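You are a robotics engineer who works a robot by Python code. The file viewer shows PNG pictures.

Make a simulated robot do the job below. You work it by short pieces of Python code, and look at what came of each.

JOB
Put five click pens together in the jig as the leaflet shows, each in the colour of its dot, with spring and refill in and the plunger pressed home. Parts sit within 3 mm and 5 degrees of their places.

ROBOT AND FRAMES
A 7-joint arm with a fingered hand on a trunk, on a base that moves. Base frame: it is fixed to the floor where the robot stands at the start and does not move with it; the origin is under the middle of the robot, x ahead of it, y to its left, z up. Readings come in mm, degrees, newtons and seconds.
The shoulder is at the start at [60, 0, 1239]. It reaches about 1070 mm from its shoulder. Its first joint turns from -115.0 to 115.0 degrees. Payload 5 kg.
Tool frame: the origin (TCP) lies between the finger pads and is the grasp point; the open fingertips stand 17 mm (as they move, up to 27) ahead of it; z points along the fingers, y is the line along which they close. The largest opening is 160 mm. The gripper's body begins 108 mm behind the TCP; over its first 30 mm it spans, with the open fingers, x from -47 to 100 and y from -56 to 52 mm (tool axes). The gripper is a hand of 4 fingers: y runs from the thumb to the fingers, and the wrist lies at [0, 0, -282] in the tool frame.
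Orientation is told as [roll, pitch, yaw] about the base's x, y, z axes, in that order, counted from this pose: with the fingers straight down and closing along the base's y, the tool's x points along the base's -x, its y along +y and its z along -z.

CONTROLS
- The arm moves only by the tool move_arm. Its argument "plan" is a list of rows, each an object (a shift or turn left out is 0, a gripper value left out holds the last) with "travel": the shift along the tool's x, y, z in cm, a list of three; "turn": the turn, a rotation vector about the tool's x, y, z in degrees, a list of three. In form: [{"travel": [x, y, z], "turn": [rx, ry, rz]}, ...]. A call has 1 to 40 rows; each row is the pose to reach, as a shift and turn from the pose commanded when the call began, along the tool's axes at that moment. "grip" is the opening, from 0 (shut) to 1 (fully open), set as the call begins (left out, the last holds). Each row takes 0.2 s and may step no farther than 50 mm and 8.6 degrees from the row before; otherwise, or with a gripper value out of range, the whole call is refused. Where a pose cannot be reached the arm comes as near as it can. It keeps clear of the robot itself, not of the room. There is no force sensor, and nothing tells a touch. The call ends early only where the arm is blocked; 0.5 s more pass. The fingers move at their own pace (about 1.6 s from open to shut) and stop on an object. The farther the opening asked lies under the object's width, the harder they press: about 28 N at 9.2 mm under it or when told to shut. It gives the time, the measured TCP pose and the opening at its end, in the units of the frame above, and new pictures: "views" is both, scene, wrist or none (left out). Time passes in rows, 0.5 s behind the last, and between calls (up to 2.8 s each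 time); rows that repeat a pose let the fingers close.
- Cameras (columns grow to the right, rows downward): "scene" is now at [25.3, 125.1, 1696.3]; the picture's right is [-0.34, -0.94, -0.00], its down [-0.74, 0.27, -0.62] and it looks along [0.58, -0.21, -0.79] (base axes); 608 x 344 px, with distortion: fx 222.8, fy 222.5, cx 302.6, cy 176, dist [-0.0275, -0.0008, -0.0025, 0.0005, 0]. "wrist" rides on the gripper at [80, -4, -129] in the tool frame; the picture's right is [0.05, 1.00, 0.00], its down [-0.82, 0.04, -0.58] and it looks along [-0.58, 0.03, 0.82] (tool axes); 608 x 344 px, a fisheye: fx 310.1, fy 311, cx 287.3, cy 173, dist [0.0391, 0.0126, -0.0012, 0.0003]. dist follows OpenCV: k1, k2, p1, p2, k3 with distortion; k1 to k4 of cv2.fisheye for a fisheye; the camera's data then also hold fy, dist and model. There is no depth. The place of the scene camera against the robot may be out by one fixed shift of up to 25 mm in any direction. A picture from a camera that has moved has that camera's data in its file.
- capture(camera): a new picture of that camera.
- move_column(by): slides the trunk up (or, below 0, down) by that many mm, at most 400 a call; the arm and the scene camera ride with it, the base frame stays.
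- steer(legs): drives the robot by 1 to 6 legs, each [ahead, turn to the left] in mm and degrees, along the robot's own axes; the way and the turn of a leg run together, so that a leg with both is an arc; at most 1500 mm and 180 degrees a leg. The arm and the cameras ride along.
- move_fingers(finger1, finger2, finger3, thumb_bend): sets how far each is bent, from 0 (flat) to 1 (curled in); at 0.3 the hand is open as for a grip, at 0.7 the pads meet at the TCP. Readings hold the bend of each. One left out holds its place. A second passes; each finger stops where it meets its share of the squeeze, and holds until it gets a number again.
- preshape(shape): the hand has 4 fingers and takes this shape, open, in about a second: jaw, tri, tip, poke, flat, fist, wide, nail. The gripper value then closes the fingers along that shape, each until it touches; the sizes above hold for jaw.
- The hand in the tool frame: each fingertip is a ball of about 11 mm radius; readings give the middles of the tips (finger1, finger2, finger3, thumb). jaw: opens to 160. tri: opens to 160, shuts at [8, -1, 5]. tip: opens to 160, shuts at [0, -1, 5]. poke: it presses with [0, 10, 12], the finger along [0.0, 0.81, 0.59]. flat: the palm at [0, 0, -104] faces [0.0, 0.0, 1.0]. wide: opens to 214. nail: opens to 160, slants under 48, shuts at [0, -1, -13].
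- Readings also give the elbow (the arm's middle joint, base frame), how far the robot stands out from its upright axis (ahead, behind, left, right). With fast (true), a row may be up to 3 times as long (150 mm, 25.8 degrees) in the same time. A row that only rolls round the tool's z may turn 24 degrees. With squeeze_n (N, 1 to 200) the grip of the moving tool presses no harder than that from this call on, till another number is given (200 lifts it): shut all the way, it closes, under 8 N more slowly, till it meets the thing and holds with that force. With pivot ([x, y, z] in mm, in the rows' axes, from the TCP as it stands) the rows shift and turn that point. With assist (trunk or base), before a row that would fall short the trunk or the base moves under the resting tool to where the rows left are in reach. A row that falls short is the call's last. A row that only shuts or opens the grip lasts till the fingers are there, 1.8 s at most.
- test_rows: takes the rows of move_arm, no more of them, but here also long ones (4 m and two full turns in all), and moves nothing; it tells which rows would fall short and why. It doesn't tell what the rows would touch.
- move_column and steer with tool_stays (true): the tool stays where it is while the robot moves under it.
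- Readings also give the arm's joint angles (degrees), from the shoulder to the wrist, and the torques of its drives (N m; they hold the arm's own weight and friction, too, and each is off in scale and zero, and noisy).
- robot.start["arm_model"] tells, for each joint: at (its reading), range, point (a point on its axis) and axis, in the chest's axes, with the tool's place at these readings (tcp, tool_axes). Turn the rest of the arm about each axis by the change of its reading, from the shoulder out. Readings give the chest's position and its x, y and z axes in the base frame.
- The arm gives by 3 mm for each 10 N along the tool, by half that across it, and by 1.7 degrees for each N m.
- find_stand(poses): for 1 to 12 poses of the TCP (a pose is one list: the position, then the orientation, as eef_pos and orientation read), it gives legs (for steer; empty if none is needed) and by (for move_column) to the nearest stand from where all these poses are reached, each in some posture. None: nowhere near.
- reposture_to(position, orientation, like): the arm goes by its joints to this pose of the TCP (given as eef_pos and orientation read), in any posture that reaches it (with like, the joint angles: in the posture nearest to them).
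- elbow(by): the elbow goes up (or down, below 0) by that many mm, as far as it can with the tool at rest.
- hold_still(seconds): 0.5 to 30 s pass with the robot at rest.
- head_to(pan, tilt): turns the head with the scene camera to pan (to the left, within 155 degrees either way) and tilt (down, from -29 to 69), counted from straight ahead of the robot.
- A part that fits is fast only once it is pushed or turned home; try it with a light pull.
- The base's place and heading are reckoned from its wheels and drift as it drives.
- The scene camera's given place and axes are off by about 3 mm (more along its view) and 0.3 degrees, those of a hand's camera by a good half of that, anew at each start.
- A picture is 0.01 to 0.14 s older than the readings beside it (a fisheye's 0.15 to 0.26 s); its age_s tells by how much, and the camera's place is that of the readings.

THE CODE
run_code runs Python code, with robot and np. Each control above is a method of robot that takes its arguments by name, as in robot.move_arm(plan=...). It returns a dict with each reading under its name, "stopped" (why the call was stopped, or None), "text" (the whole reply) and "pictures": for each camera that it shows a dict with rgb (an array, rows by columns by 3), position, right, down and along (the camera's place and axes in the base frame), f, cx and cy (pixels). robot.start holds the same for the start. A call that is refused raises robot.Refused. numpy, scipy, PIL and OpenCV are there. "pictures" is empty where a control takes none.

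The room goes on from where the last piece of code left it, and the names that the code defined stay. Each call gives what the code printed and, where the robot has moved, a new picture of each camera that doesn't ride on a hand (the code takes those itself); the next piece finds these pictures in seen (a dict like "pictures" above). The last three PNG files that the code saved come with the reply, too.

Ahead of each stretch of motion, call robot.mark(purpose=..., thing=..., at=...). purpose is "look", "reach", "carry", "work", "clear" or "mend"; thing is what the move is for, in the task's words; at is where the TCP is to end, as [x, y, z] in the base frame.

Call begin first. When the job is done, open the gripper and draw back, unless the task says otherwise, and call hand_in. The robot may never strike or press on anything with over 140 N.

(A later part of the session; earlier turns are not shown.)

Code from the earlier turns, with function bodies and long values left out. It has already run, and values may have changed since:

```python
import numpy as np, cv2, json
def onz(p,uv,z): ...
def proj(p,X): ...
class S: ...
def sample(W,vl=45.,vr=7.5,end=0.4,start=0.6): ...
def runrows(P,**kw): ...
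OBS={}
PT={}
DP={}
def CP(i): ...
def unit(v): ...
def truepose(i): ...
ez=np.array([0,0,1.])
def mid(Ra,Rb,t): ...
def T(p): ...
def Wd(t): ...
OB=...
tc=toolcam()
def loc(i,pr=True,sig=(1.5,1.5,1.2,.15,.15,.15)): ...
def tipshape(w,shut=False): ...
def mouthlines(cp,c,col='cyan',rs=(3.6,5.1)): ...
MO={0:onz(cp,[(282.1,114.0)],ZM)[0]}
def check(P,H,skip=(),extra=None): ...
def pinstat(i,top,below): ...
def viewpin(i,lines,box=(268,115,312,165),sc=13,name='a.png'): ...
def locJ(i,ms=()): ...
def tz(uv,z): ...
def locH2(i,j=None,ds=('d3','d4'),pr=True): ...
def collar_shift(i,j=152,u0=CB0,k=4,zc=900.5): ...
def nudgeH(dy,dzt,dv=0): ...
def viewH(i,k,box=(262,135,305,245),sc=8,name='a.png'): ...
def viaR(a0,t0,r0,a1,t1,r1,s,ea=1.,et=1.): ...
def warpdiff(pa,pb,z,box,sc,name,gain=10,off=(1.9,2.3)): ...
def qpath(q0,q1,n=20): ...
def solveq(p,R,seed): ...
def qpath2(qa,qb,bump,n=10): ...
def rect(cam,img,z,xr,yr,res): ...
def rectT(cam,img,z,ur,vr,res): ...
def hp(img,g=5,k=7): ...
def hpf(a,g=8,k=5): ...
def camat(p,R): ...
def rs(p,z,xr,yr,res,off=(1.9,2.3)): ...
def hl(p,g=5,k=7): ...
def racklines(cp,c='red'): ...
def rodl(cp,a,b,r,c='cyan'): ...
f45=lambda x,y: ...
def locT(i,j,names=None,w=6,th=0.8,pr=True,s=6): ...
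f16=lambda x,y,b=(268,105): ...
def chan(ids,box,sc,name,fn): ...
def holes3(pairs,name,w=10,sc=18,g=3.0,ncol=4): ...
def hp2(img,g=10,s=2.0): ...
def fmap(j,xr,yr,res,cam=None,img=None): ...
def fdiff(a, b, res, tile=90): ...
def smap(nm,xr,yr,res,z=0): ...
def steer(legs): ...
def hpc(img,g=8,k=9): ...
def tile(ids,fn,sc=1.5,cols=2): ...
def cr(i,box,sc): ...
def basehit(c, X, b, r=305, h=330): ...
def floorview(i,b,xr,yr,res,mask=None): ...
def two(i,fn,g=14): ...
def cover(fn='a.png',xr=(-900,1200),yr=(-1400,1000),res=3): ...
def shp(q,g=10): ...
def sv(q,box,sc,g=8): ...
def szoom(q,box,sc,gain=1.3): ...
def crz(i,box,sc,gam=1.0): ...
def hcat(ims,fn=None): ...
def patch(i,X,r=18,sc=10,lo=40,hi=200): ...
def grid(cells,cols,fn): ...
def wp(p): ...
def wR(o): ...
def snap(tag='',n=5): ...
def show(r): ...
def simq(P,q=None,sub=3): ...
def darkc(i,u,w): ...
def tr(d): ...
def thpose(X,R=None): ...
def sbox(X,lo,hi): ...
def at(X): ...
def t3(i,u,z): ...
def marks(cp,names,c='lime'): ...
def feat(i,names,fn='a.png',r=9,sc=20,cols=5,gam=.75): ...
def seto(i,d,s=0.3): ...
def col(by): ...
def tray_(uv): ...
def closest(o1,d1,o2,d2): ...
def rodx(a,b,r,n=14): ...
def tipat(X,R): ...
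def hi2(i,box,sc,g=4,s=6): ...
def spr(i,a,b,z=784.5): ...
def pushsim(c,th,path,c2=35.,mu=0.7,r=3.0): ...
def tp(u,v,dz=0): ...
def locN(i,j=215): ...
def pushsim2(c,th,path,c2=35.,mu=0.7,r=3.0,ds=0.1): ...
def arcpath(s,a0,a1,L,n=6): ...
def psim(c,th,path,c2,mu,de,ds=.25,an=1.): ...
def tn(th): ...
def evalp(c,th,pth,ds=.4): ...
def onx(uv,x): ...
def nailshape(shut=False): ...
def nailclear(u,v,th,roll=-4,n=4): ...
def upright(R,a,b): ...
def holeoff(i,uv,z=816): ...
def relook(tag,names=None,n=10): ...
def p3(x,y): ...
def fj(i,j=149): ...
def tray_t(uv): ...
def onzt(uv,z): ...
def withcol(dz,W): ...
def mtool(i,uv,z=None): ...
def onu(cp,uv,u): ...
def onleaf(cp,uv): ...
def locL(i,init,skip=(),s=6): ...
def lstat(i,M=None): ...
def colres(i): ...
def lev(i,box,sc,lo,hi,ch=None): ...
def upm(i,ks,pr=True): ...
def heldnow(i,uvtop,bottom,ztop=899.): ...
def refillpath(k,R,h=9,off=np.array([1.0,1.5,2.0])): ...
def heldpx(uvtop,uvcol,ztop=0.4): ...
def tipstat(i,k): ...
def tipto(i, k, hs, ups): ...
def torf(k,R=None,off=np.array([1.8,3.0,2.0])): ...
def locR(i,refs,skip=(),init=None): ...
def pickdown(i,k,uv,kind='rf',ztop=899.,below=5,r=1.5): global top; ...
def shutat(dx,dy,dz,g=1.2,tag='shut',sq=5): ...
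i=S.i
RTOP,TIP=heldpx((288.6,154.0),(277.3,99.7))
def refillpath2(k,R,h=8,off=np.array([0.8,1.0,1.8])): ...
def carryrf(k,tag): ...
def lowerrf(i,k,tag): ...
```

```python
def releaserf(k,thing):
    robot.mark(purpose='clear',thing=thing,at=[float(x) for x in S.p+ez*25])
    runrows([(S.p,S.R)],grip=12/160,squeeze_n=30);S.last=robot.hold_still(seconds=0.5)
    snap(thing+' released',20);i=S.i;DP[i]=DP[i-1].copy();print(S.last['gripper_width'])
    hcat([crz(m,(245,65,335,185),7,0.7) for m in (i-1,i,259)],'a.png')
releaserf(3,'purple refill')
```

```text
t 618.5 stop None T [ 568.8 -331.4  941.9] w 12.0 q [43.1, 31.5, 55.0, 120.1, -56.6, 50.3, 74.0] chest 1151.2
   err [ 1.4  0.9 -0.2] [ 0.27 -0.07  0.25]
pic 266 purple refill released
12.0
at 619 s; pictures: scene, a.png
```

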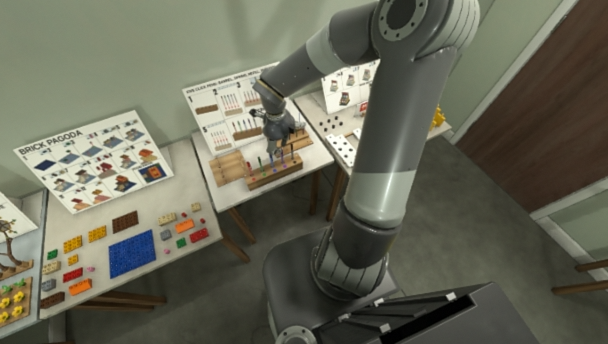

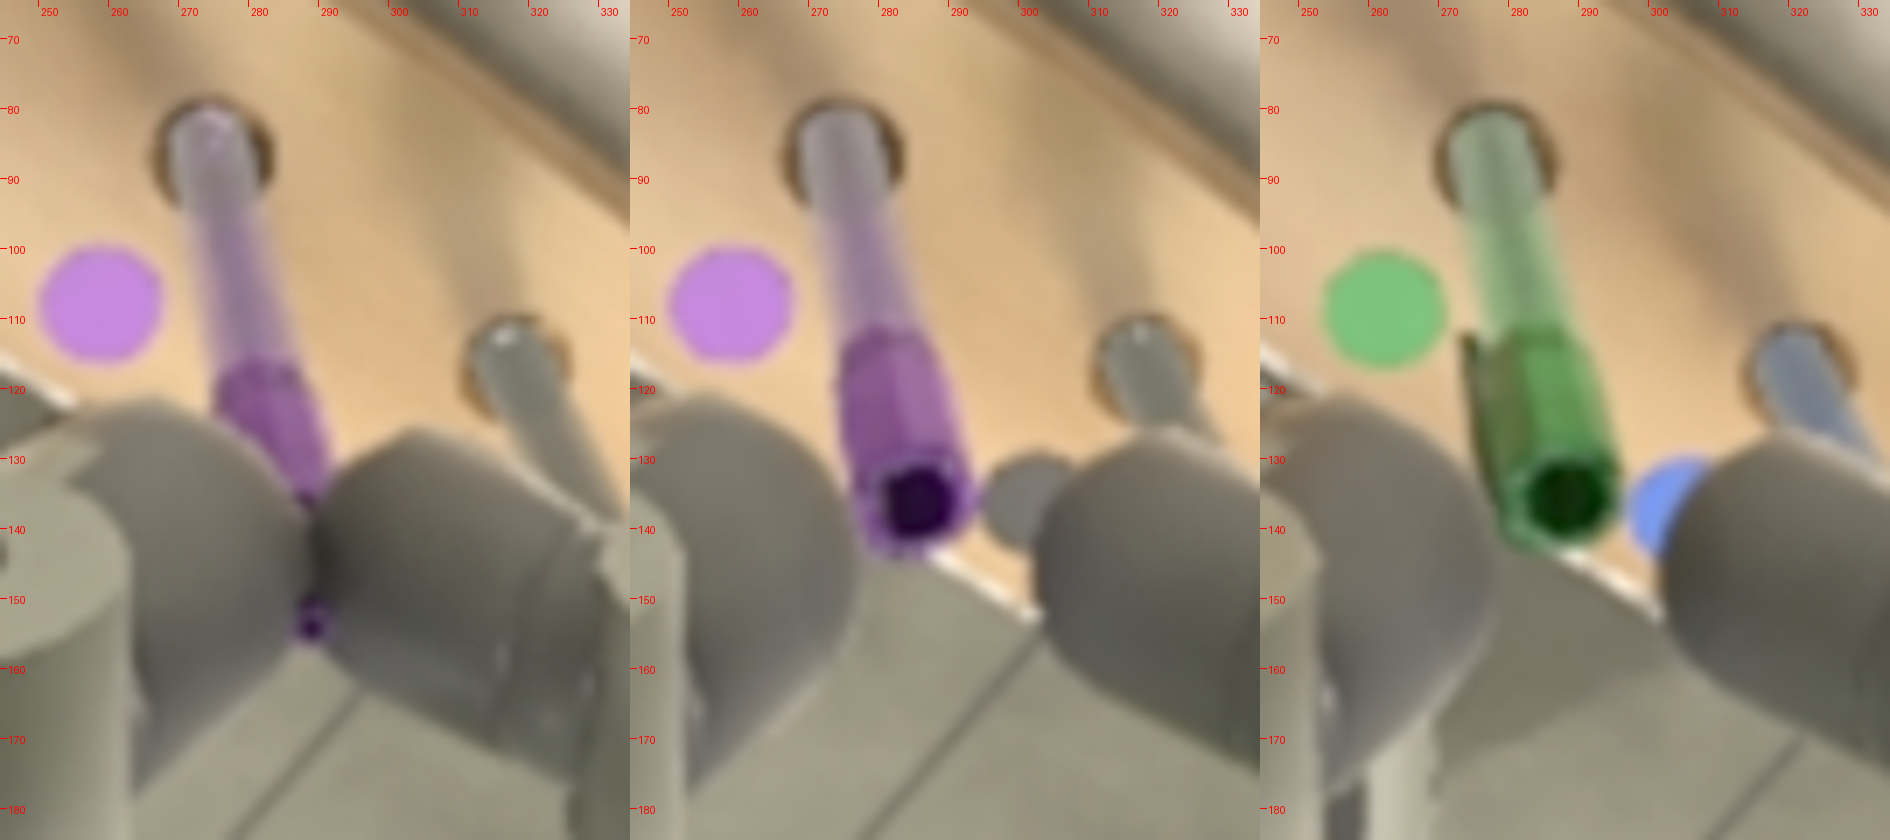

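```python
def hoverrf(k,thing,refs,off=np.array([1.0,2.6,2.2])):
    P=sample(torf(k,off=off),vl=34,start=0.4,end=0.3)
    check(P,tipshape(12))
    robot.mark(purpose='reach',thing=thing,at=[float(x) for x in PT['rf%dt'%k]-5*ez])
    runrows(P);S.last=robot.hold_still(seconds=0.5)
    snap('hover rf%d'%k,10);i=S.i
    locR(i,refs,skip=['rf%d%s'%(j,s) for j in range(k) for s in 'tb'],init=[0.3,1.5,0.7,0,0.1,0.1])
    feat(i,['rf%dt'%k]+['rf%db'%j for j in range(5)]+['pl%dt'%j for j in range(5)]+['pl0b','pl1b','jscrewR','rscrewR','rscrewL','h1','h2','h3','m2','m3'],'a.png',r=8,sc=16,cols=7)
    crz(i,(0,0,608,344),2,0.9).save('b.png')
hoverrf(2,'black refill',(260,261,251,210))
```

```text
q range [ 33.  31.  46.  82. -62.  53.  53.] [ 44.  54.  56. 118. -55.  66.  71.] max step [2.  3.7 1.8 6.1 1.2 3.1 3.6]
9 rows; nearest: [(6.5, 'bar3', 'thtip', 0), (8.4, 'rf2', 'thtip', 8), (13.8, 'rf3', 'f2tip', 8), (20.6, 'bar4', 'f2tip', 0)]
every row is in reach
t 621.6 stop None T [ 740.  -424.9  914.5] w 12.1 q [32.9, 53.8, 45.5, 82.3, -61.9, 65.7, 52.5] chest 1151.6
   err [ 0.  -0.5 -0.2] [0.3  0.28 0.24]
pic 267 hover rf2
loc 267 [ 0.4   0.65  0.63  0.11 -0.05  0.12] sd [0.31 0.45 0.54] res {'pl3t': [-0.3, 0.5], 'h1': [0.1, 0.2], 'rscrewR': [-0.3, 0.1], 'rscrewL': [0.5, 0.2], 'rf2b': [1.4, 0.2], 'pl1b': [-0.4, -0.6], 'pl4t': [0.1, -0.5], 'pl0b': [-0.5, -0.2]}
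at 622 s; pictures: scene, a.png, b.png
```

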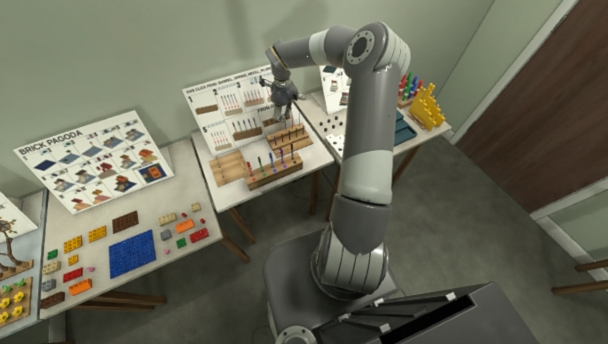

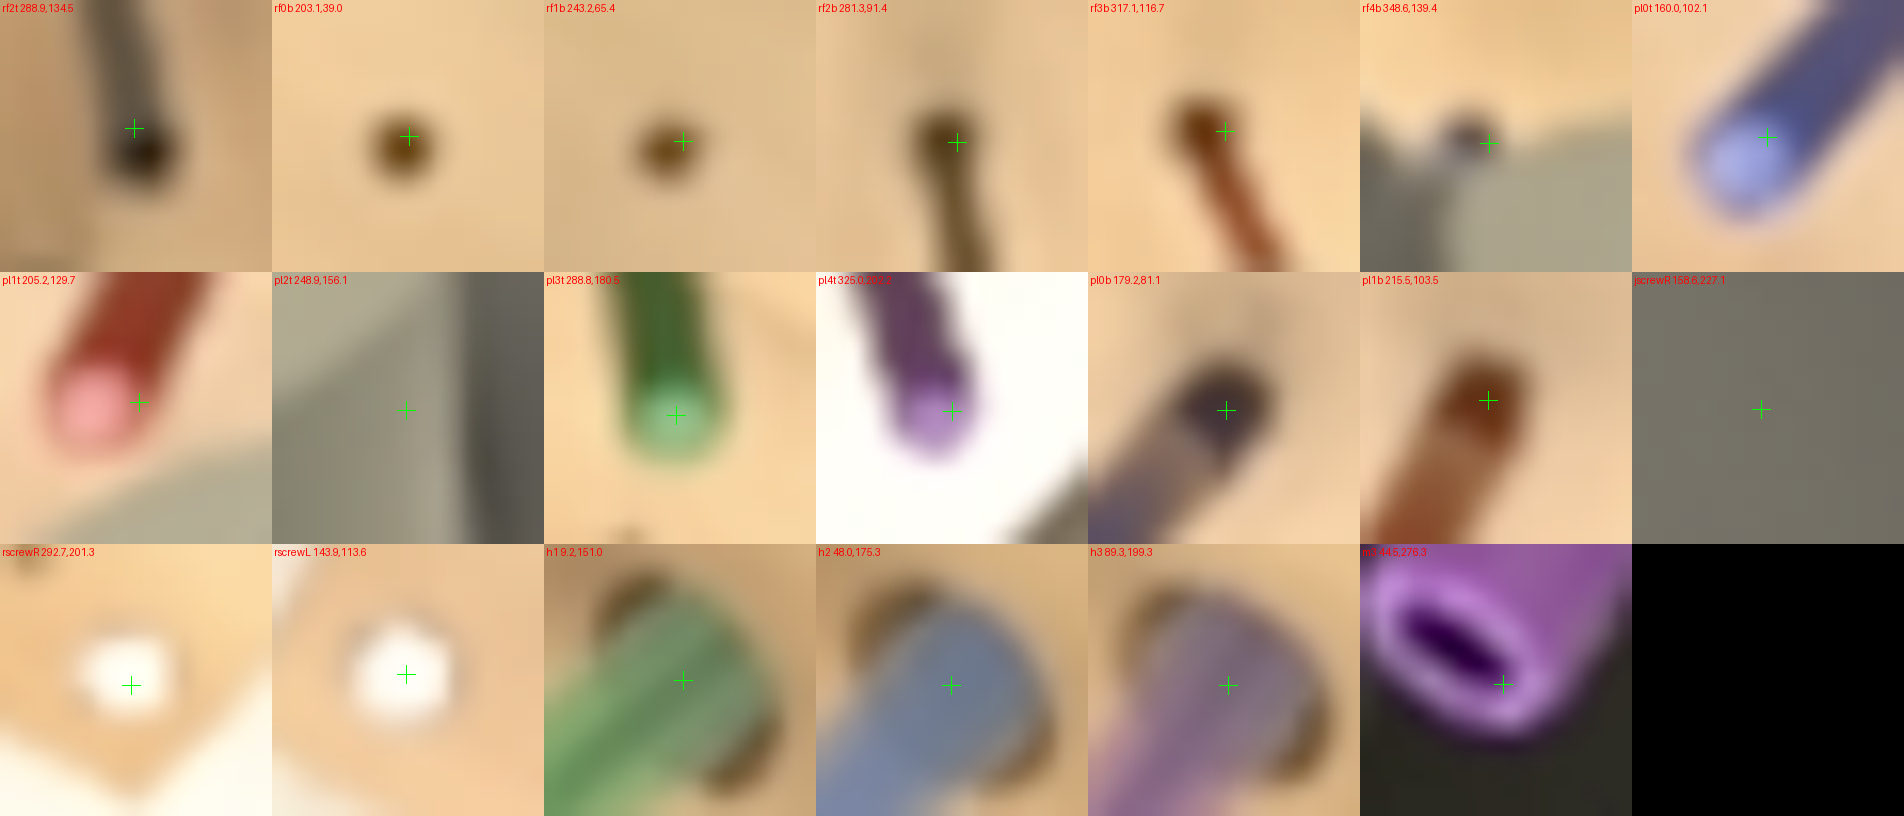

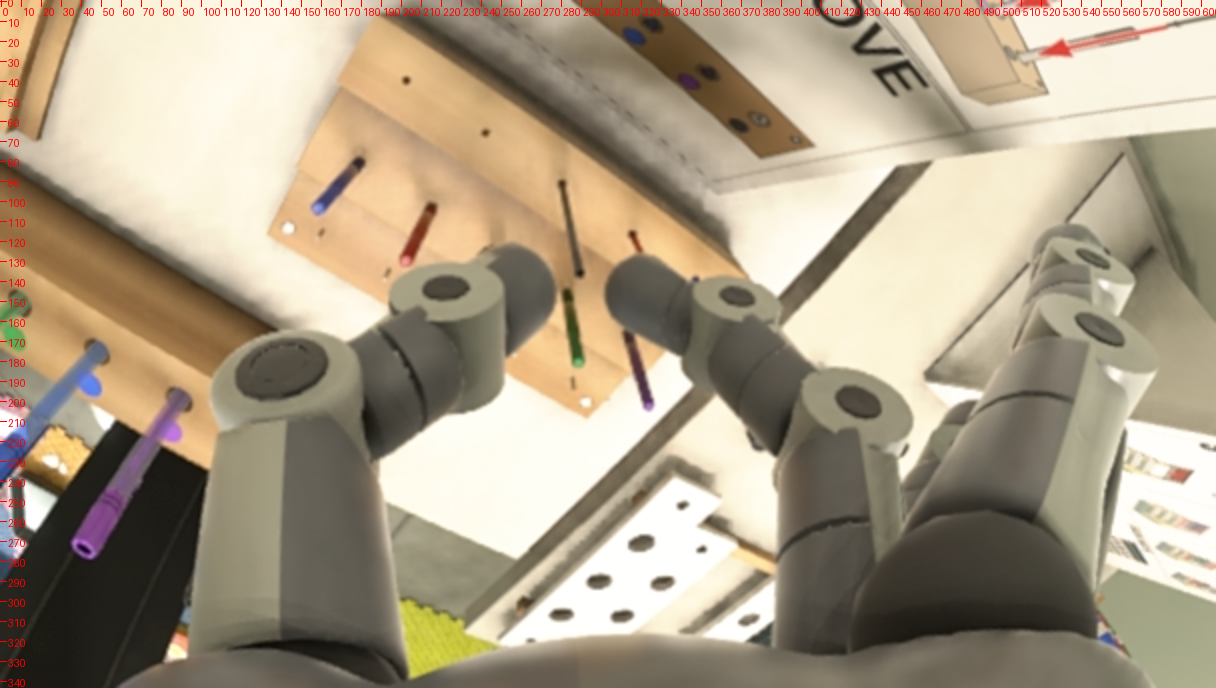

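```python
i=267
for k in [k for k in OBS if k[0]==i]: del OBS[k]
seto(i,{'rf0b':(-.4,.7),'rf1b':(-1,.6),'rf2b':(-.7,0),'rf3b':(-1.3,0),'rf4b':(-1.1,-.3),'pl4t':(-1.2,.3),'pl3t':(-.1,0),'rscrewR':(-.2,-.6),'rscrewL':(-.2,0),'h1':(.2,.2),'h2':(0,-.2),'h3':(-.2,0)},0.4);loc(i,sig=(2.5,2.5,2,.25,.25,.25))
top=onz(CP(i),(289.5,135.9),899)[0];print(T(top));pinstat(i,top,5)
```

```text
loc 267 [ 1.24  0.78  1.31 -0.05  0.04  0.11] sd [0.26 0.36 0.42] res {'rf0b': [-0.2, -0.2], 'rf1b': [0.3, -0.3], 'rf2b': [-0.1, 0.2], 'rf3b': [0.4, 0.1], 'rf4b': [0.2, 0.3], 'pl4t': [0.3, -0.5], 'pl3t': [-0.7, -0.0], 'rscrewR': [-0.4, 0.2], 'rscrewL': [-0.1, 0.1], 'h1': [-0.0, 0.0], 'h2': [0.1, 0.3], 'h3': [0.2, -0.1]}
[ 742.18 -423.04  899.  ]
pinch above wanted 17.1 needed shift tool [0.66 0.59 0.09]
at 622 s; pictures: none, as the robot has not moved
```

```python
col(-17.1)
i=shutat(0,0,0,tag='rf2 shut');pinstat(i,top,5)
hcat([crz(k,(255,80,325,180),8,0.7) for k in (i-1,i,253)],'a.png')
```

```text
t 623.0 stop None T [ 739.7 -424.2  898.1] w 12.1 q [33.1, 53.8, 45.7, 82.4, -62.1, 65.6, 52.8] chest 1136.2
   err [-0.4  0.1  0.5] [0.23 0.07 0.23]
t 624.9 stop None T [ 739.7 -424.1  897.9] w 0.0 q [33.0, 53.9, 45.7, 82.4, -62.1, 65.6, 52.8] chest 1136.1
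   err [-0.5  0.2  0.3] [0.23 0.07 0.23]
pic 268 rf2 shut
[ 0.61  1.14  0.76 -0.02 -0.06  0.06] 0.0 [0.1, 7.6, 5.8] [0.6, -13.1, 4.8]
pinch above wanted 0.7 needed shift tool [0.33 0.62 0.07]
at 626 s; pictures: scene, a.png
```

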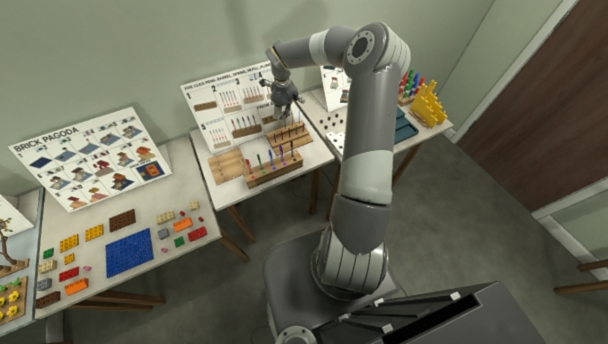

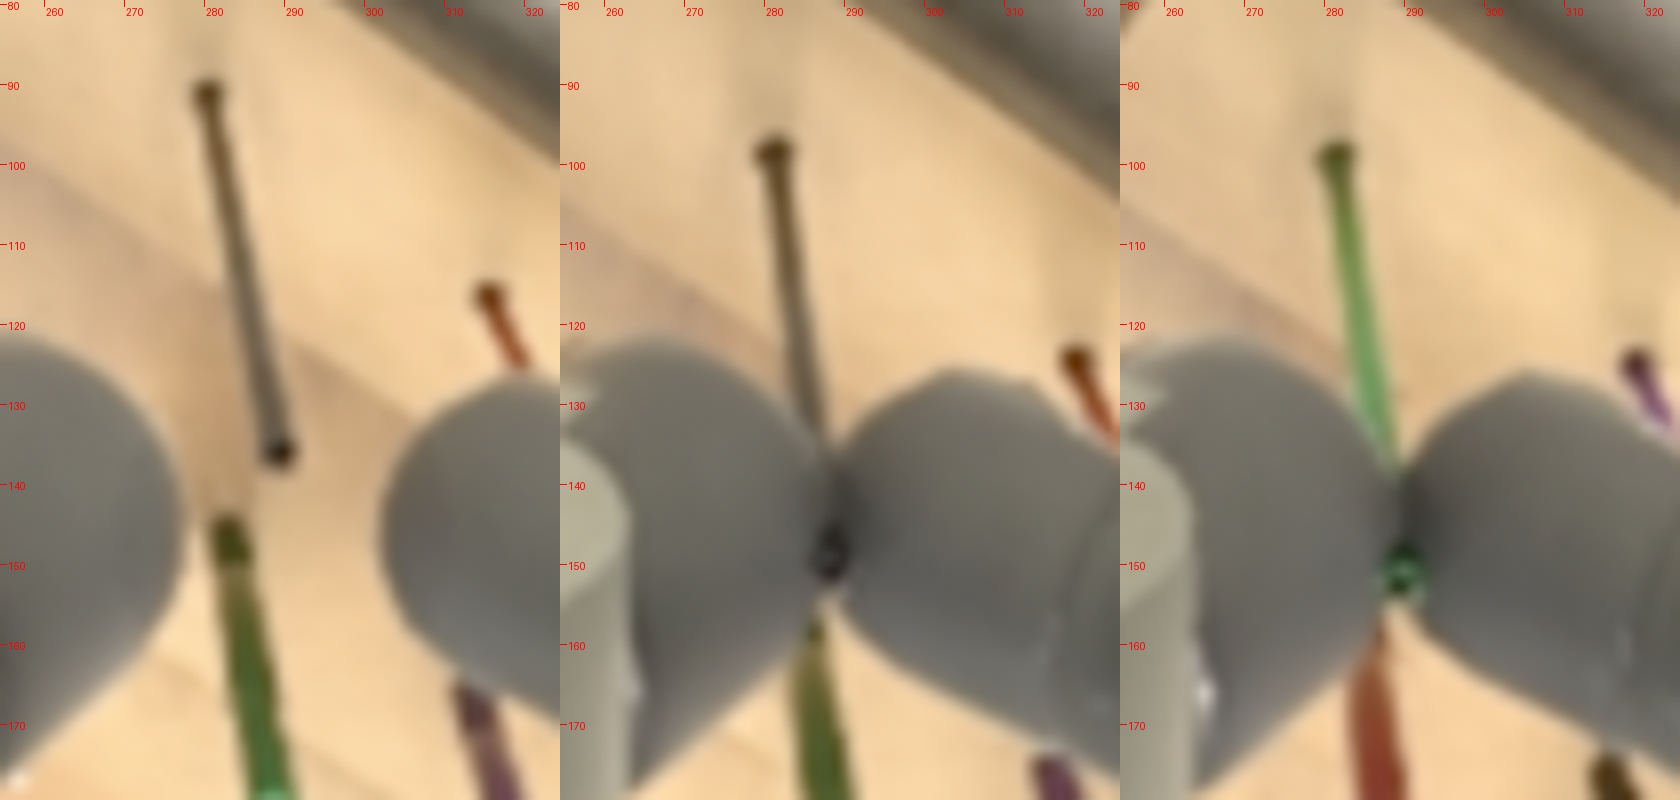

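```python
robot.mark(purpose='carry',thing='black refill',at=[float(x) for x in MO[4]+ez*14])
col(116);OB.pop('rf2');snap('rf2 lifted',10);i=S.i;DP[i]=DP[i-1].copy()
hcat([crz(k,(262,80,305,165),12,0.7) for k in (i,263)],'a.png')
```

```text
t 627.5 stop None T [ 740.  -424.8 1012.8] w 0.0 q [33.1, 54.0, 45.9, 82.4, -62.3, 65.8, 52.8] chest 1251.3
   err [ 0.  -0.4 -0.8] [0.16 0.14 0.23]
pic 269 rf2 lifted
at 627 s; pictures: scene, a.png
```

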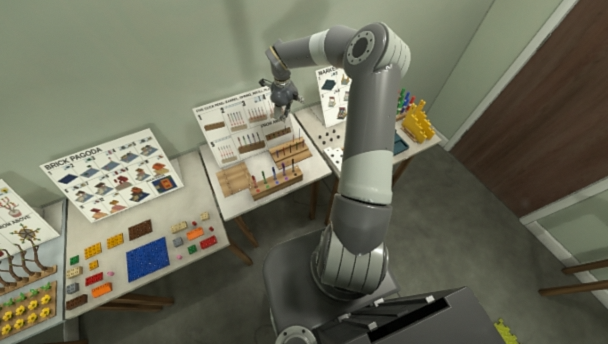

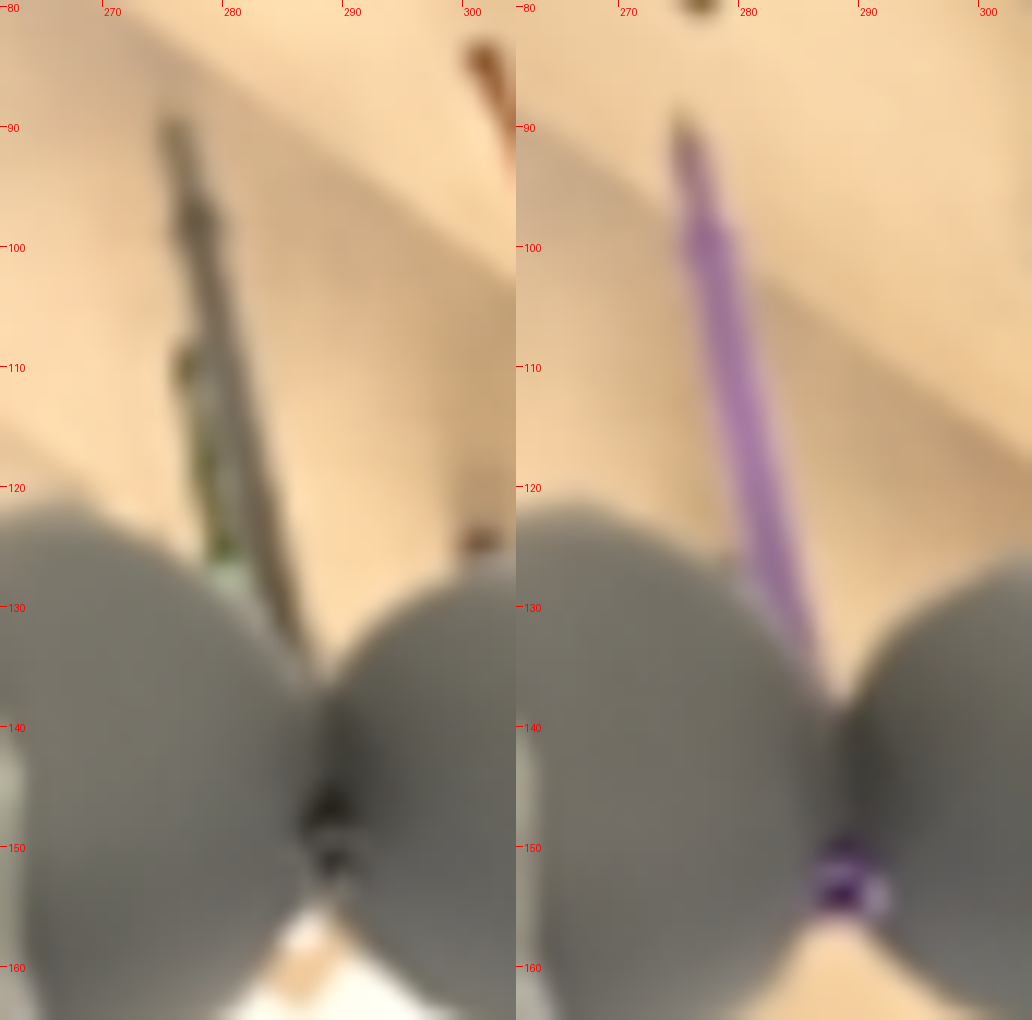

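```python
RTOP,TIP=heldpx((289.0,151.0),(277.8,98.0),ztop=0.7);print(RTOP.round(1),TIP.round(1),proj(tc,TIP))
def refillpath2(k,R,h=8,off=np.array([0.9,0.7,1.8])):
    pe=MO[k]+ez*h-R@TIP-off;a=T(S.p);b=T(pe)
    f=lambda s,z:Wd([a[0]+(b[0]-a[0])*s,a[1]+(b[1]-a[1])*s,z])
    return [(f(.2,a[2]*.45+(b[2]+4)*.55),mid(S.R,R,.3)),(f(.5,b[2]+8),mid(S.R,R,.7)),(f(.85,b[2]+10),R),(pe,R)],pe
carryrf(4,'rf over black')
```

```text
[ 0.2 -0.7  0.7] [ -5.5 -10.9 108.1] [[275.63  87.78]]
q range [ 34.  32.  47.  86. -62.  51.  54.] [ 49.  52.  55. 119. -56.  65.  68.] max step [2.3 3.4 1.5 5.3 1.  2.5 2.2]
9 rows; nearest: [(6.0, 'bar4', 'part', 8), (36.7, 'rf3', 'part', 0), (40.8, 'bar3', 'part', 8), (61.9, 'pl2', 'part', 0)]
every row is in reach
t 629.7 stop None T [ 566.9 -376.3 1042.8] w 0.0 q [48.2, 31.7, 54.5, 119.2, -55.3, 49.9, 67.4] chest 1251.1
   err [-0.1 -0.4  0. ] [ 0.14 -0.14  0.25]
pic 270 rf over black
loc 270 [-0.05  0.73 -0.31  0.04 -0.02  0.01] sd [0.45 0.41 0.78] res {'jscrewR': [-0.0, 0.1], 'd4': [0.0, -0.1], 'm2': [-0.0, 0.0]}
tip above mouth 6.1 shift T [ 1.86 -0.04] lean deg [0.07 0.1 ]
mouth px [[276.56  83.95]]
at 630 s; pictures: scene, a.png, b.png
```

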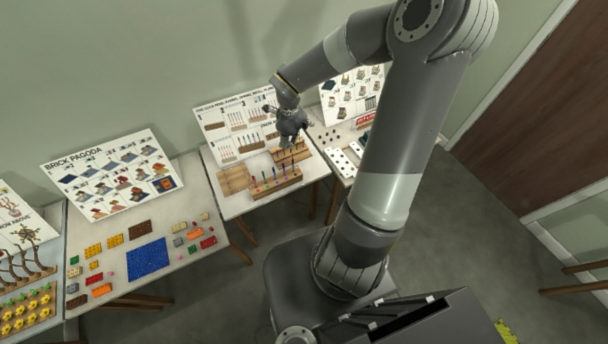

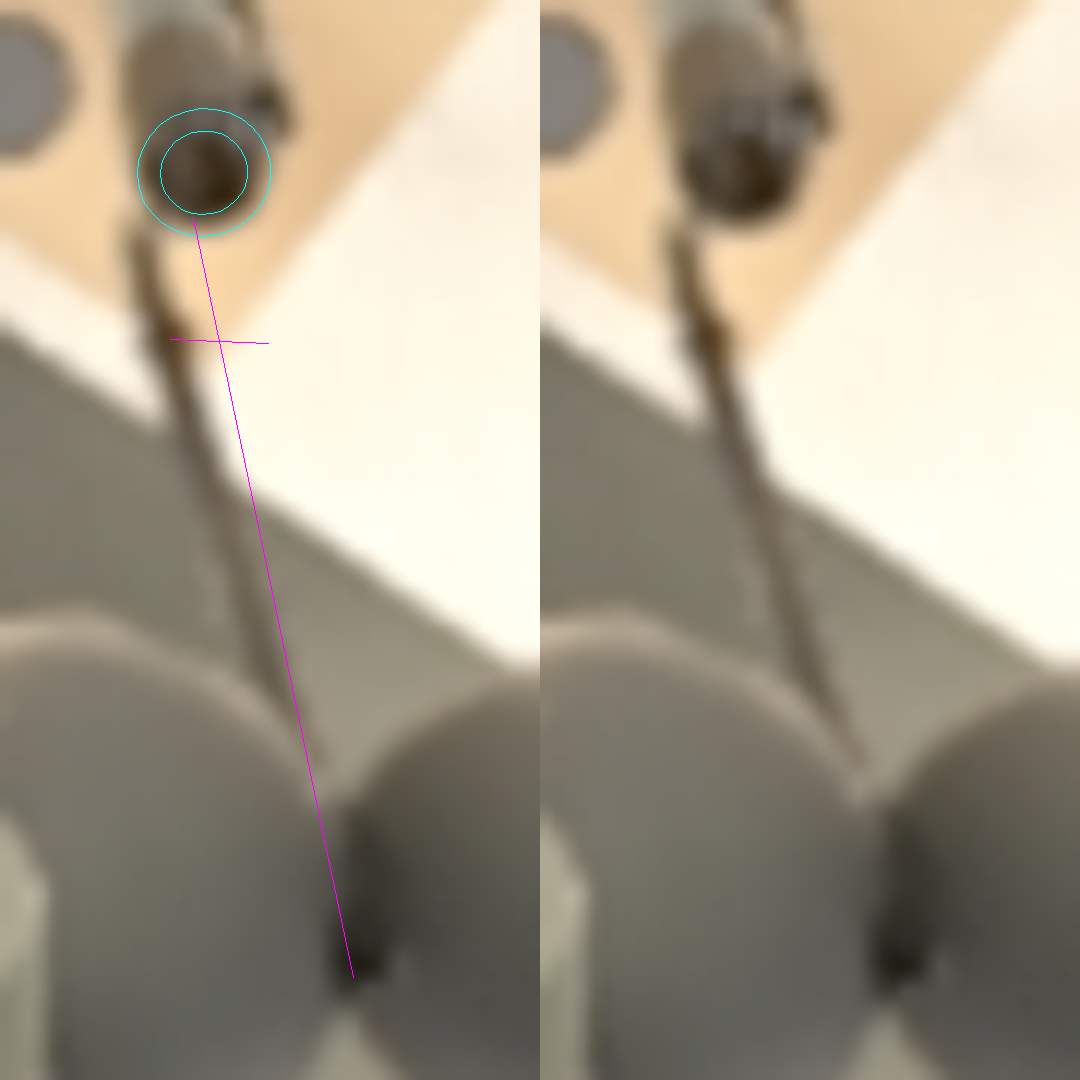

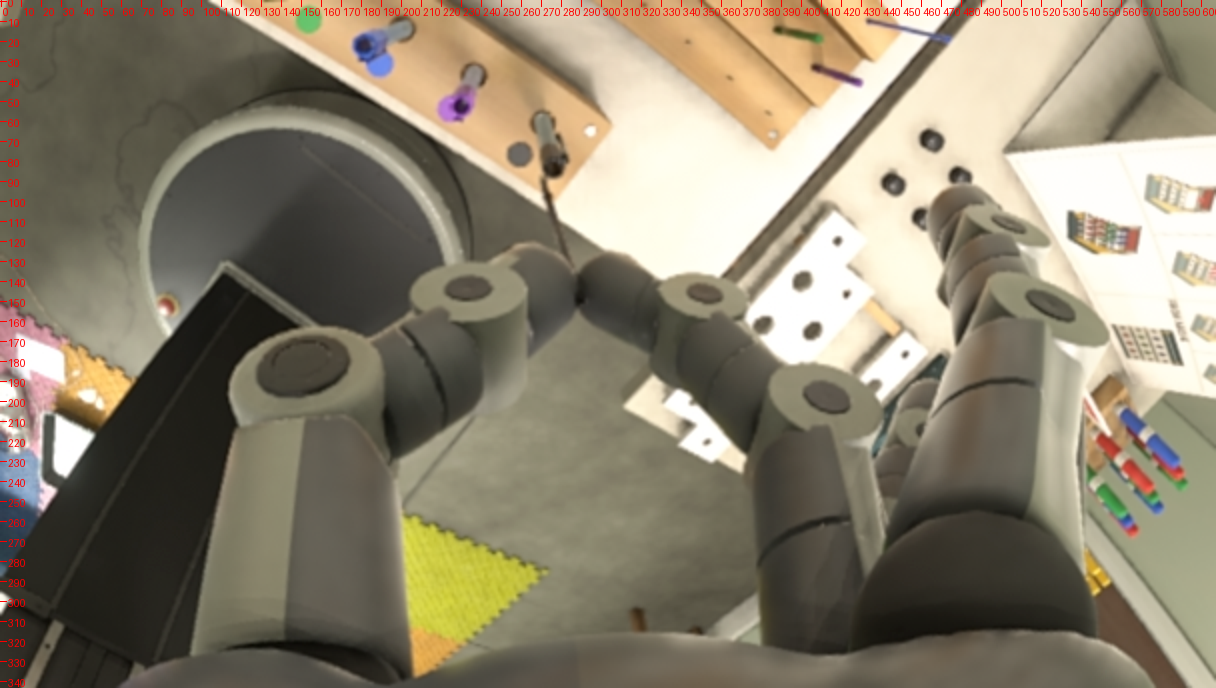

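```python
snap('rf over black b',15);i=S.i;DP[i]=DP[i-1].copy()
hcat([crz(k,(262,76,305,165),11,0.55) for k in (269,270,i)],'a.png')
feat(i,['jscrewR','rscrewR','d1','d2','d3','d4','h2','h3','h4','m2','m3','m4','pl4t','pl4b','pl3t','pl3b'],'b.png',r=8,sc=14,cols=8)
```

```text
pic 271 rf over black b
at 630 s; pictures: a.png, b.png
```

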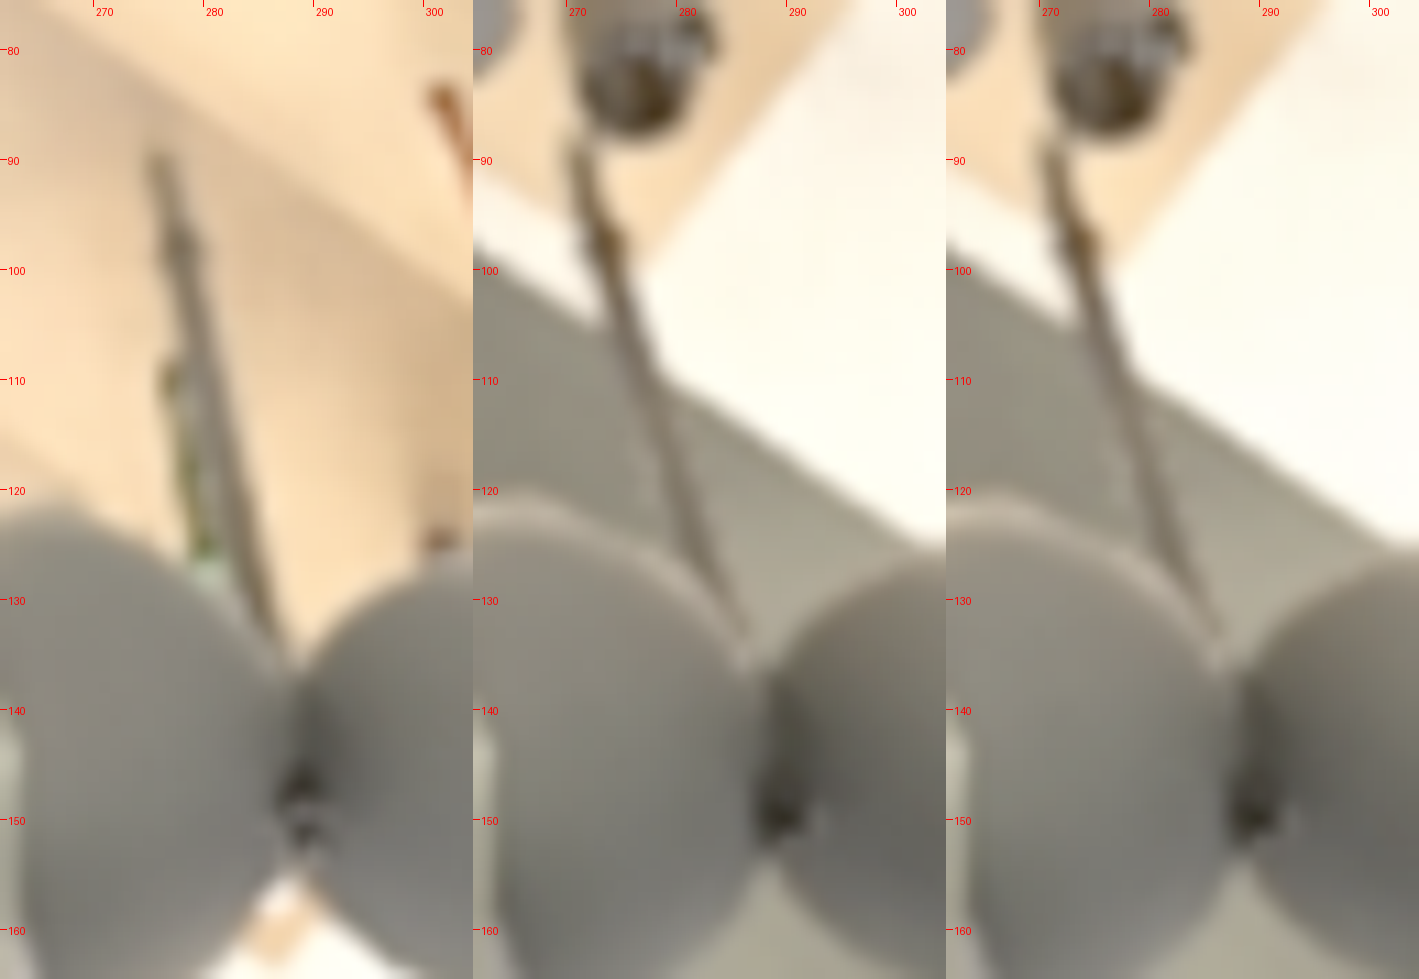

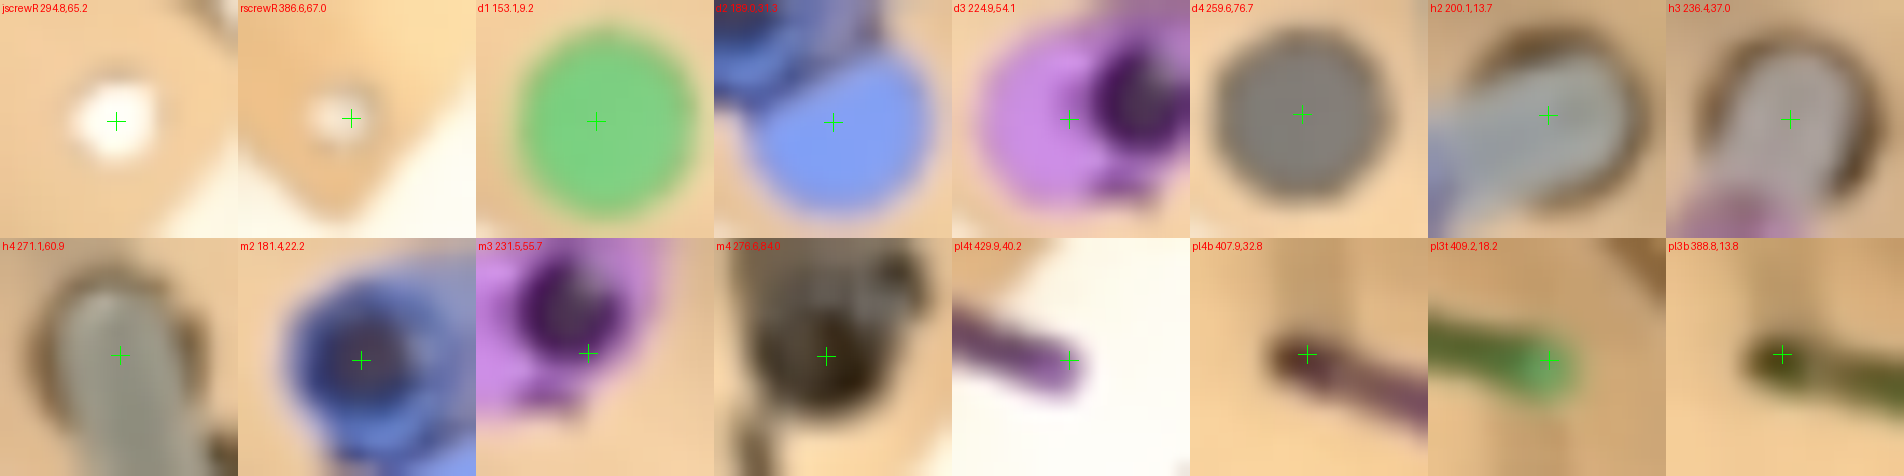

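```python
i=271
seto(i,{'jscrewR':(0,0),'rscrewR':(-.5,0),'d1':(.7,.2),'d2':(.3,0),'d4':(0,.1),'h2':(.6,.2),'h3':(.1,.2),'h4':(0,.1),'m2':(.3,0),'pl3t':(-.2,.7),'pl4t':(-1.1,.8)},0.4);loc(i)
upm(i,(3,))
RTOP,TIP=heldpx((289.3,149.9),(273.5,97.7),ztop=1.3);print(RTOP.round(1),TIP.round(1),proj(tc,TIP));tipstat(i,4)
P=tipto(i,4,(6,5.5),(.6,1))
runrows(P);S.last=robot.hold_still(seconds=0.5)
def overrf(k,tag):
    snap(tag,15);i=S.i
    locT(i,i-1,names=[n for (a,n) in OBS if a==i-1],w=6,s=7,pr=False);print(DP[i].round(2),len([1 for q in OBS if q[0]==i]))
    tipstat(i,k);print('mouth px',proj(CP(i),MO[k]))
    viewpin(i,mouthlines(CP(i),MO[k],rs=(3,4.6))+[(proj(tc,np.array([RTOP,TIP])),'magenta'),(proj(tc,RTOP+unit(TIP-RTOP)*82+np.array([[0,-3,0],[0,3,0]])),'magenta')],box=(260,70,305,160),sc=12)
overrf(4,'rf over black c')
```

```text
loc 271 [ 0.29  1.    1.03  0.05 -0.    0.12] sd [0.44 0.43 0.51] res {'jscrewR': [-0.1, 0.1], 'rscrewR': [0.1, 0.3], 'd1': [-0.2, -0.1], 'd2': [0.1, 0.1], 'd4': [-0.0, -0.1], 'h2': [-0.2, -0.0], 'h3': [0.1, -0.1], 'h4': [-0.0, 0.0], 'm2': [0.2, 0.2], 'pl3t': [-0.3, -0.2], 'pl4t': [0.5, -0.3]}
mouth 3 [ 566.7 -331.3  927.8] -> [ 568.  -328.8  927.8]
[ 0.5 -0.6  1.3] [ -5.5 -15.1 108.2] [[270.43  87.63]]
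tip above mouth 6.9 shift T [ 3.92 -3.7 ] lean deg [-1.42  1.92]
t 630.9 stop None T [ 567.6 -376.8 1042.1] w 0.0 q [46.6, 30.4, 53.2, 120.4, -57.2, 48.2, 70.7] chest 1251.2
   err [-0.6 -0.9  0.7] [0.14 0.14 0.24]
pic 272 rf over black c
[0.11 0.12 1.49 0.07 0.03 0.12] 11
tip above mouth 6.6 shift T [0.62 0.21] lean deg [-0.24  0.02]
mouth px [[269.99  84.59]]
at 631 s; pictures: scene, a.png
```

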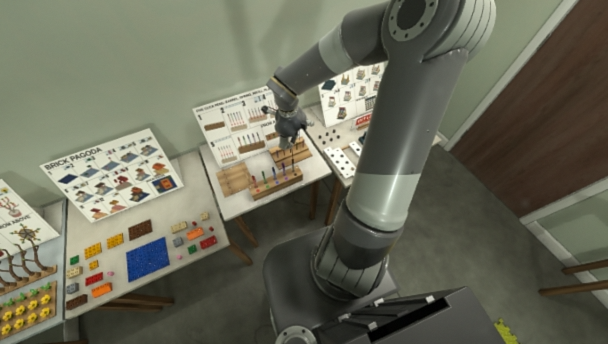

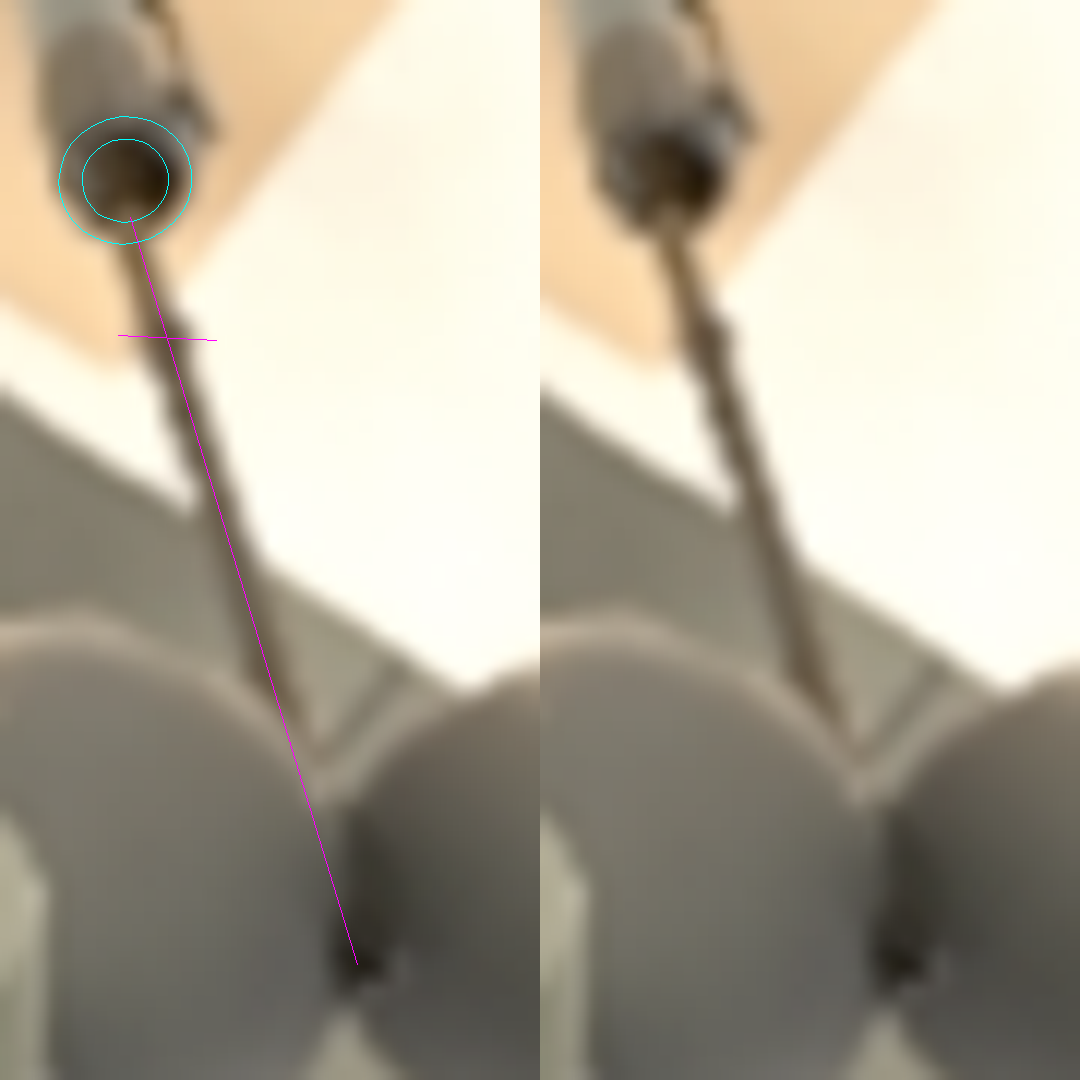

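```python
lowerrf(272,4,'rf in black')
```

```text
t 633.1 stop None T [ 566.9 -376.9  941.5] w 0.0 q [47.2, 30.8, 54.0, 120.4, -57.9, 48.6, 71.0] chest 1150.2
   err [-1.2 -1.1  0.3] [0.14 0.14 0.24]
pic 273 rf in black
[0.46, -15.32, 5.64, -8.89, -0.23, -0.23, 0.11] 0.0
at 634 s; pictures: scene, a.png
```

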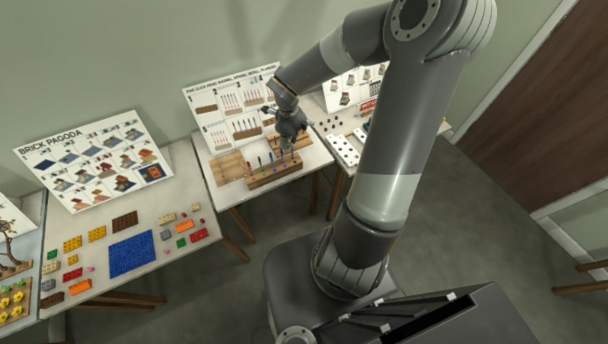

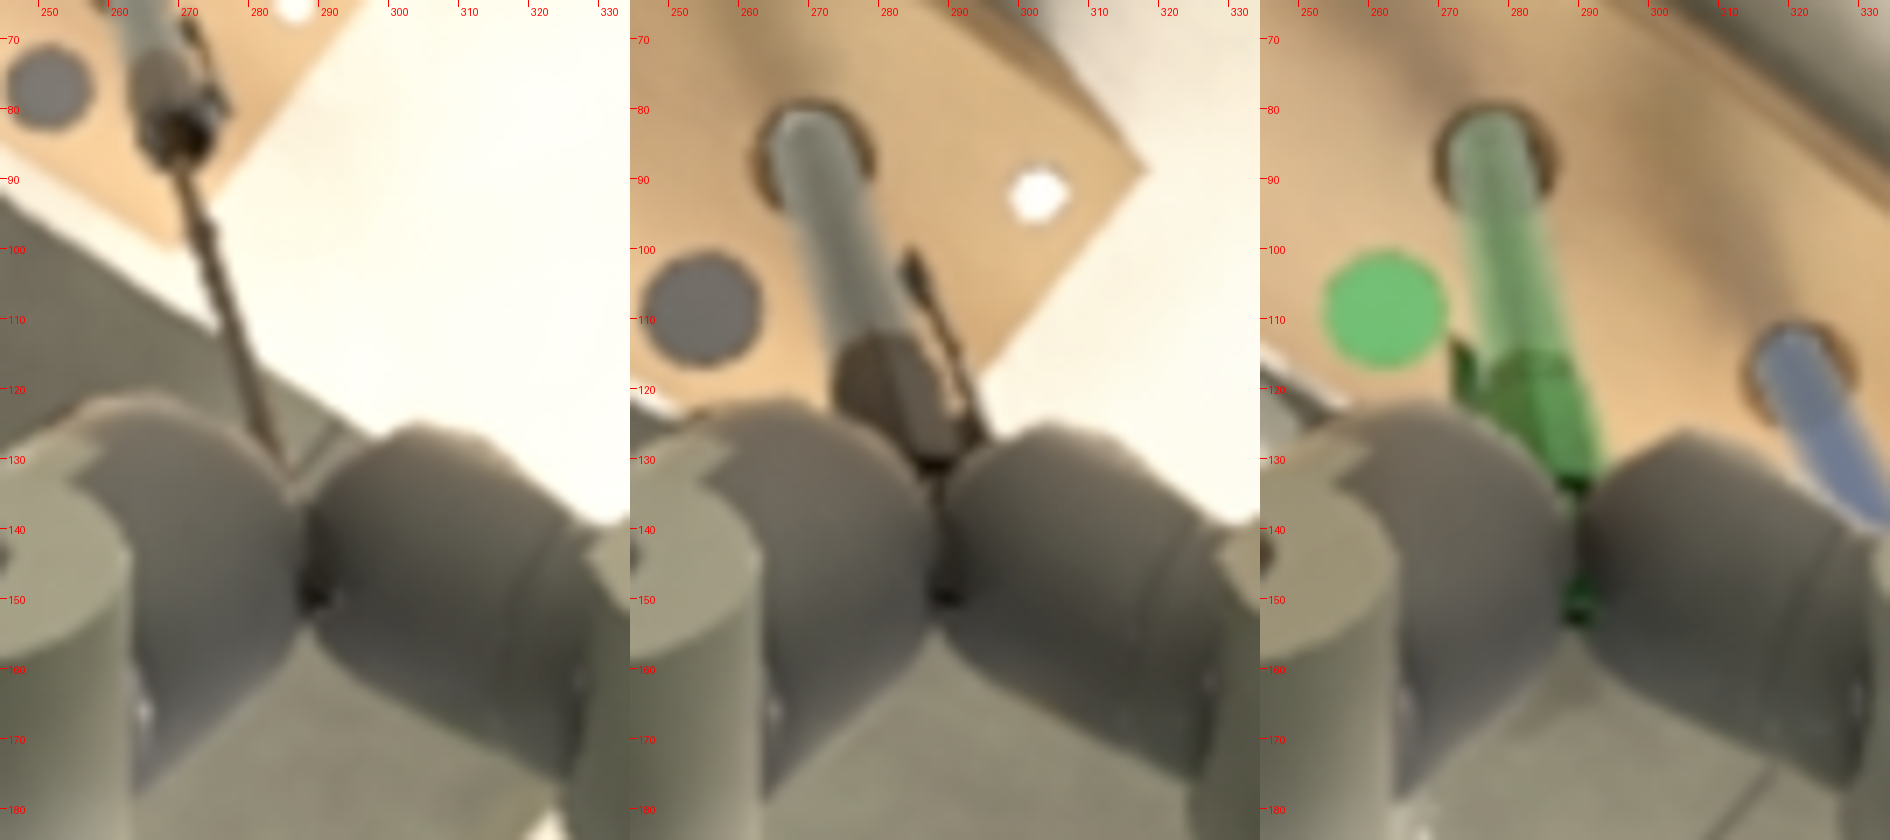

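```python
releaserf(4,'black refill')
```

```text
t 635.1 stop None T [ 566.8 -376.8  941.1] w 13.2 q [47.1, 30.8, 53.9, 120.4, -57.9, 48.5, 71.1] chest 1150.2
   err [-1.4 -1.  -0.1] [0.14 0.14 0.24]
pic 274 black refill released
13.2
at 636 s; pictures: scene, a.png
```

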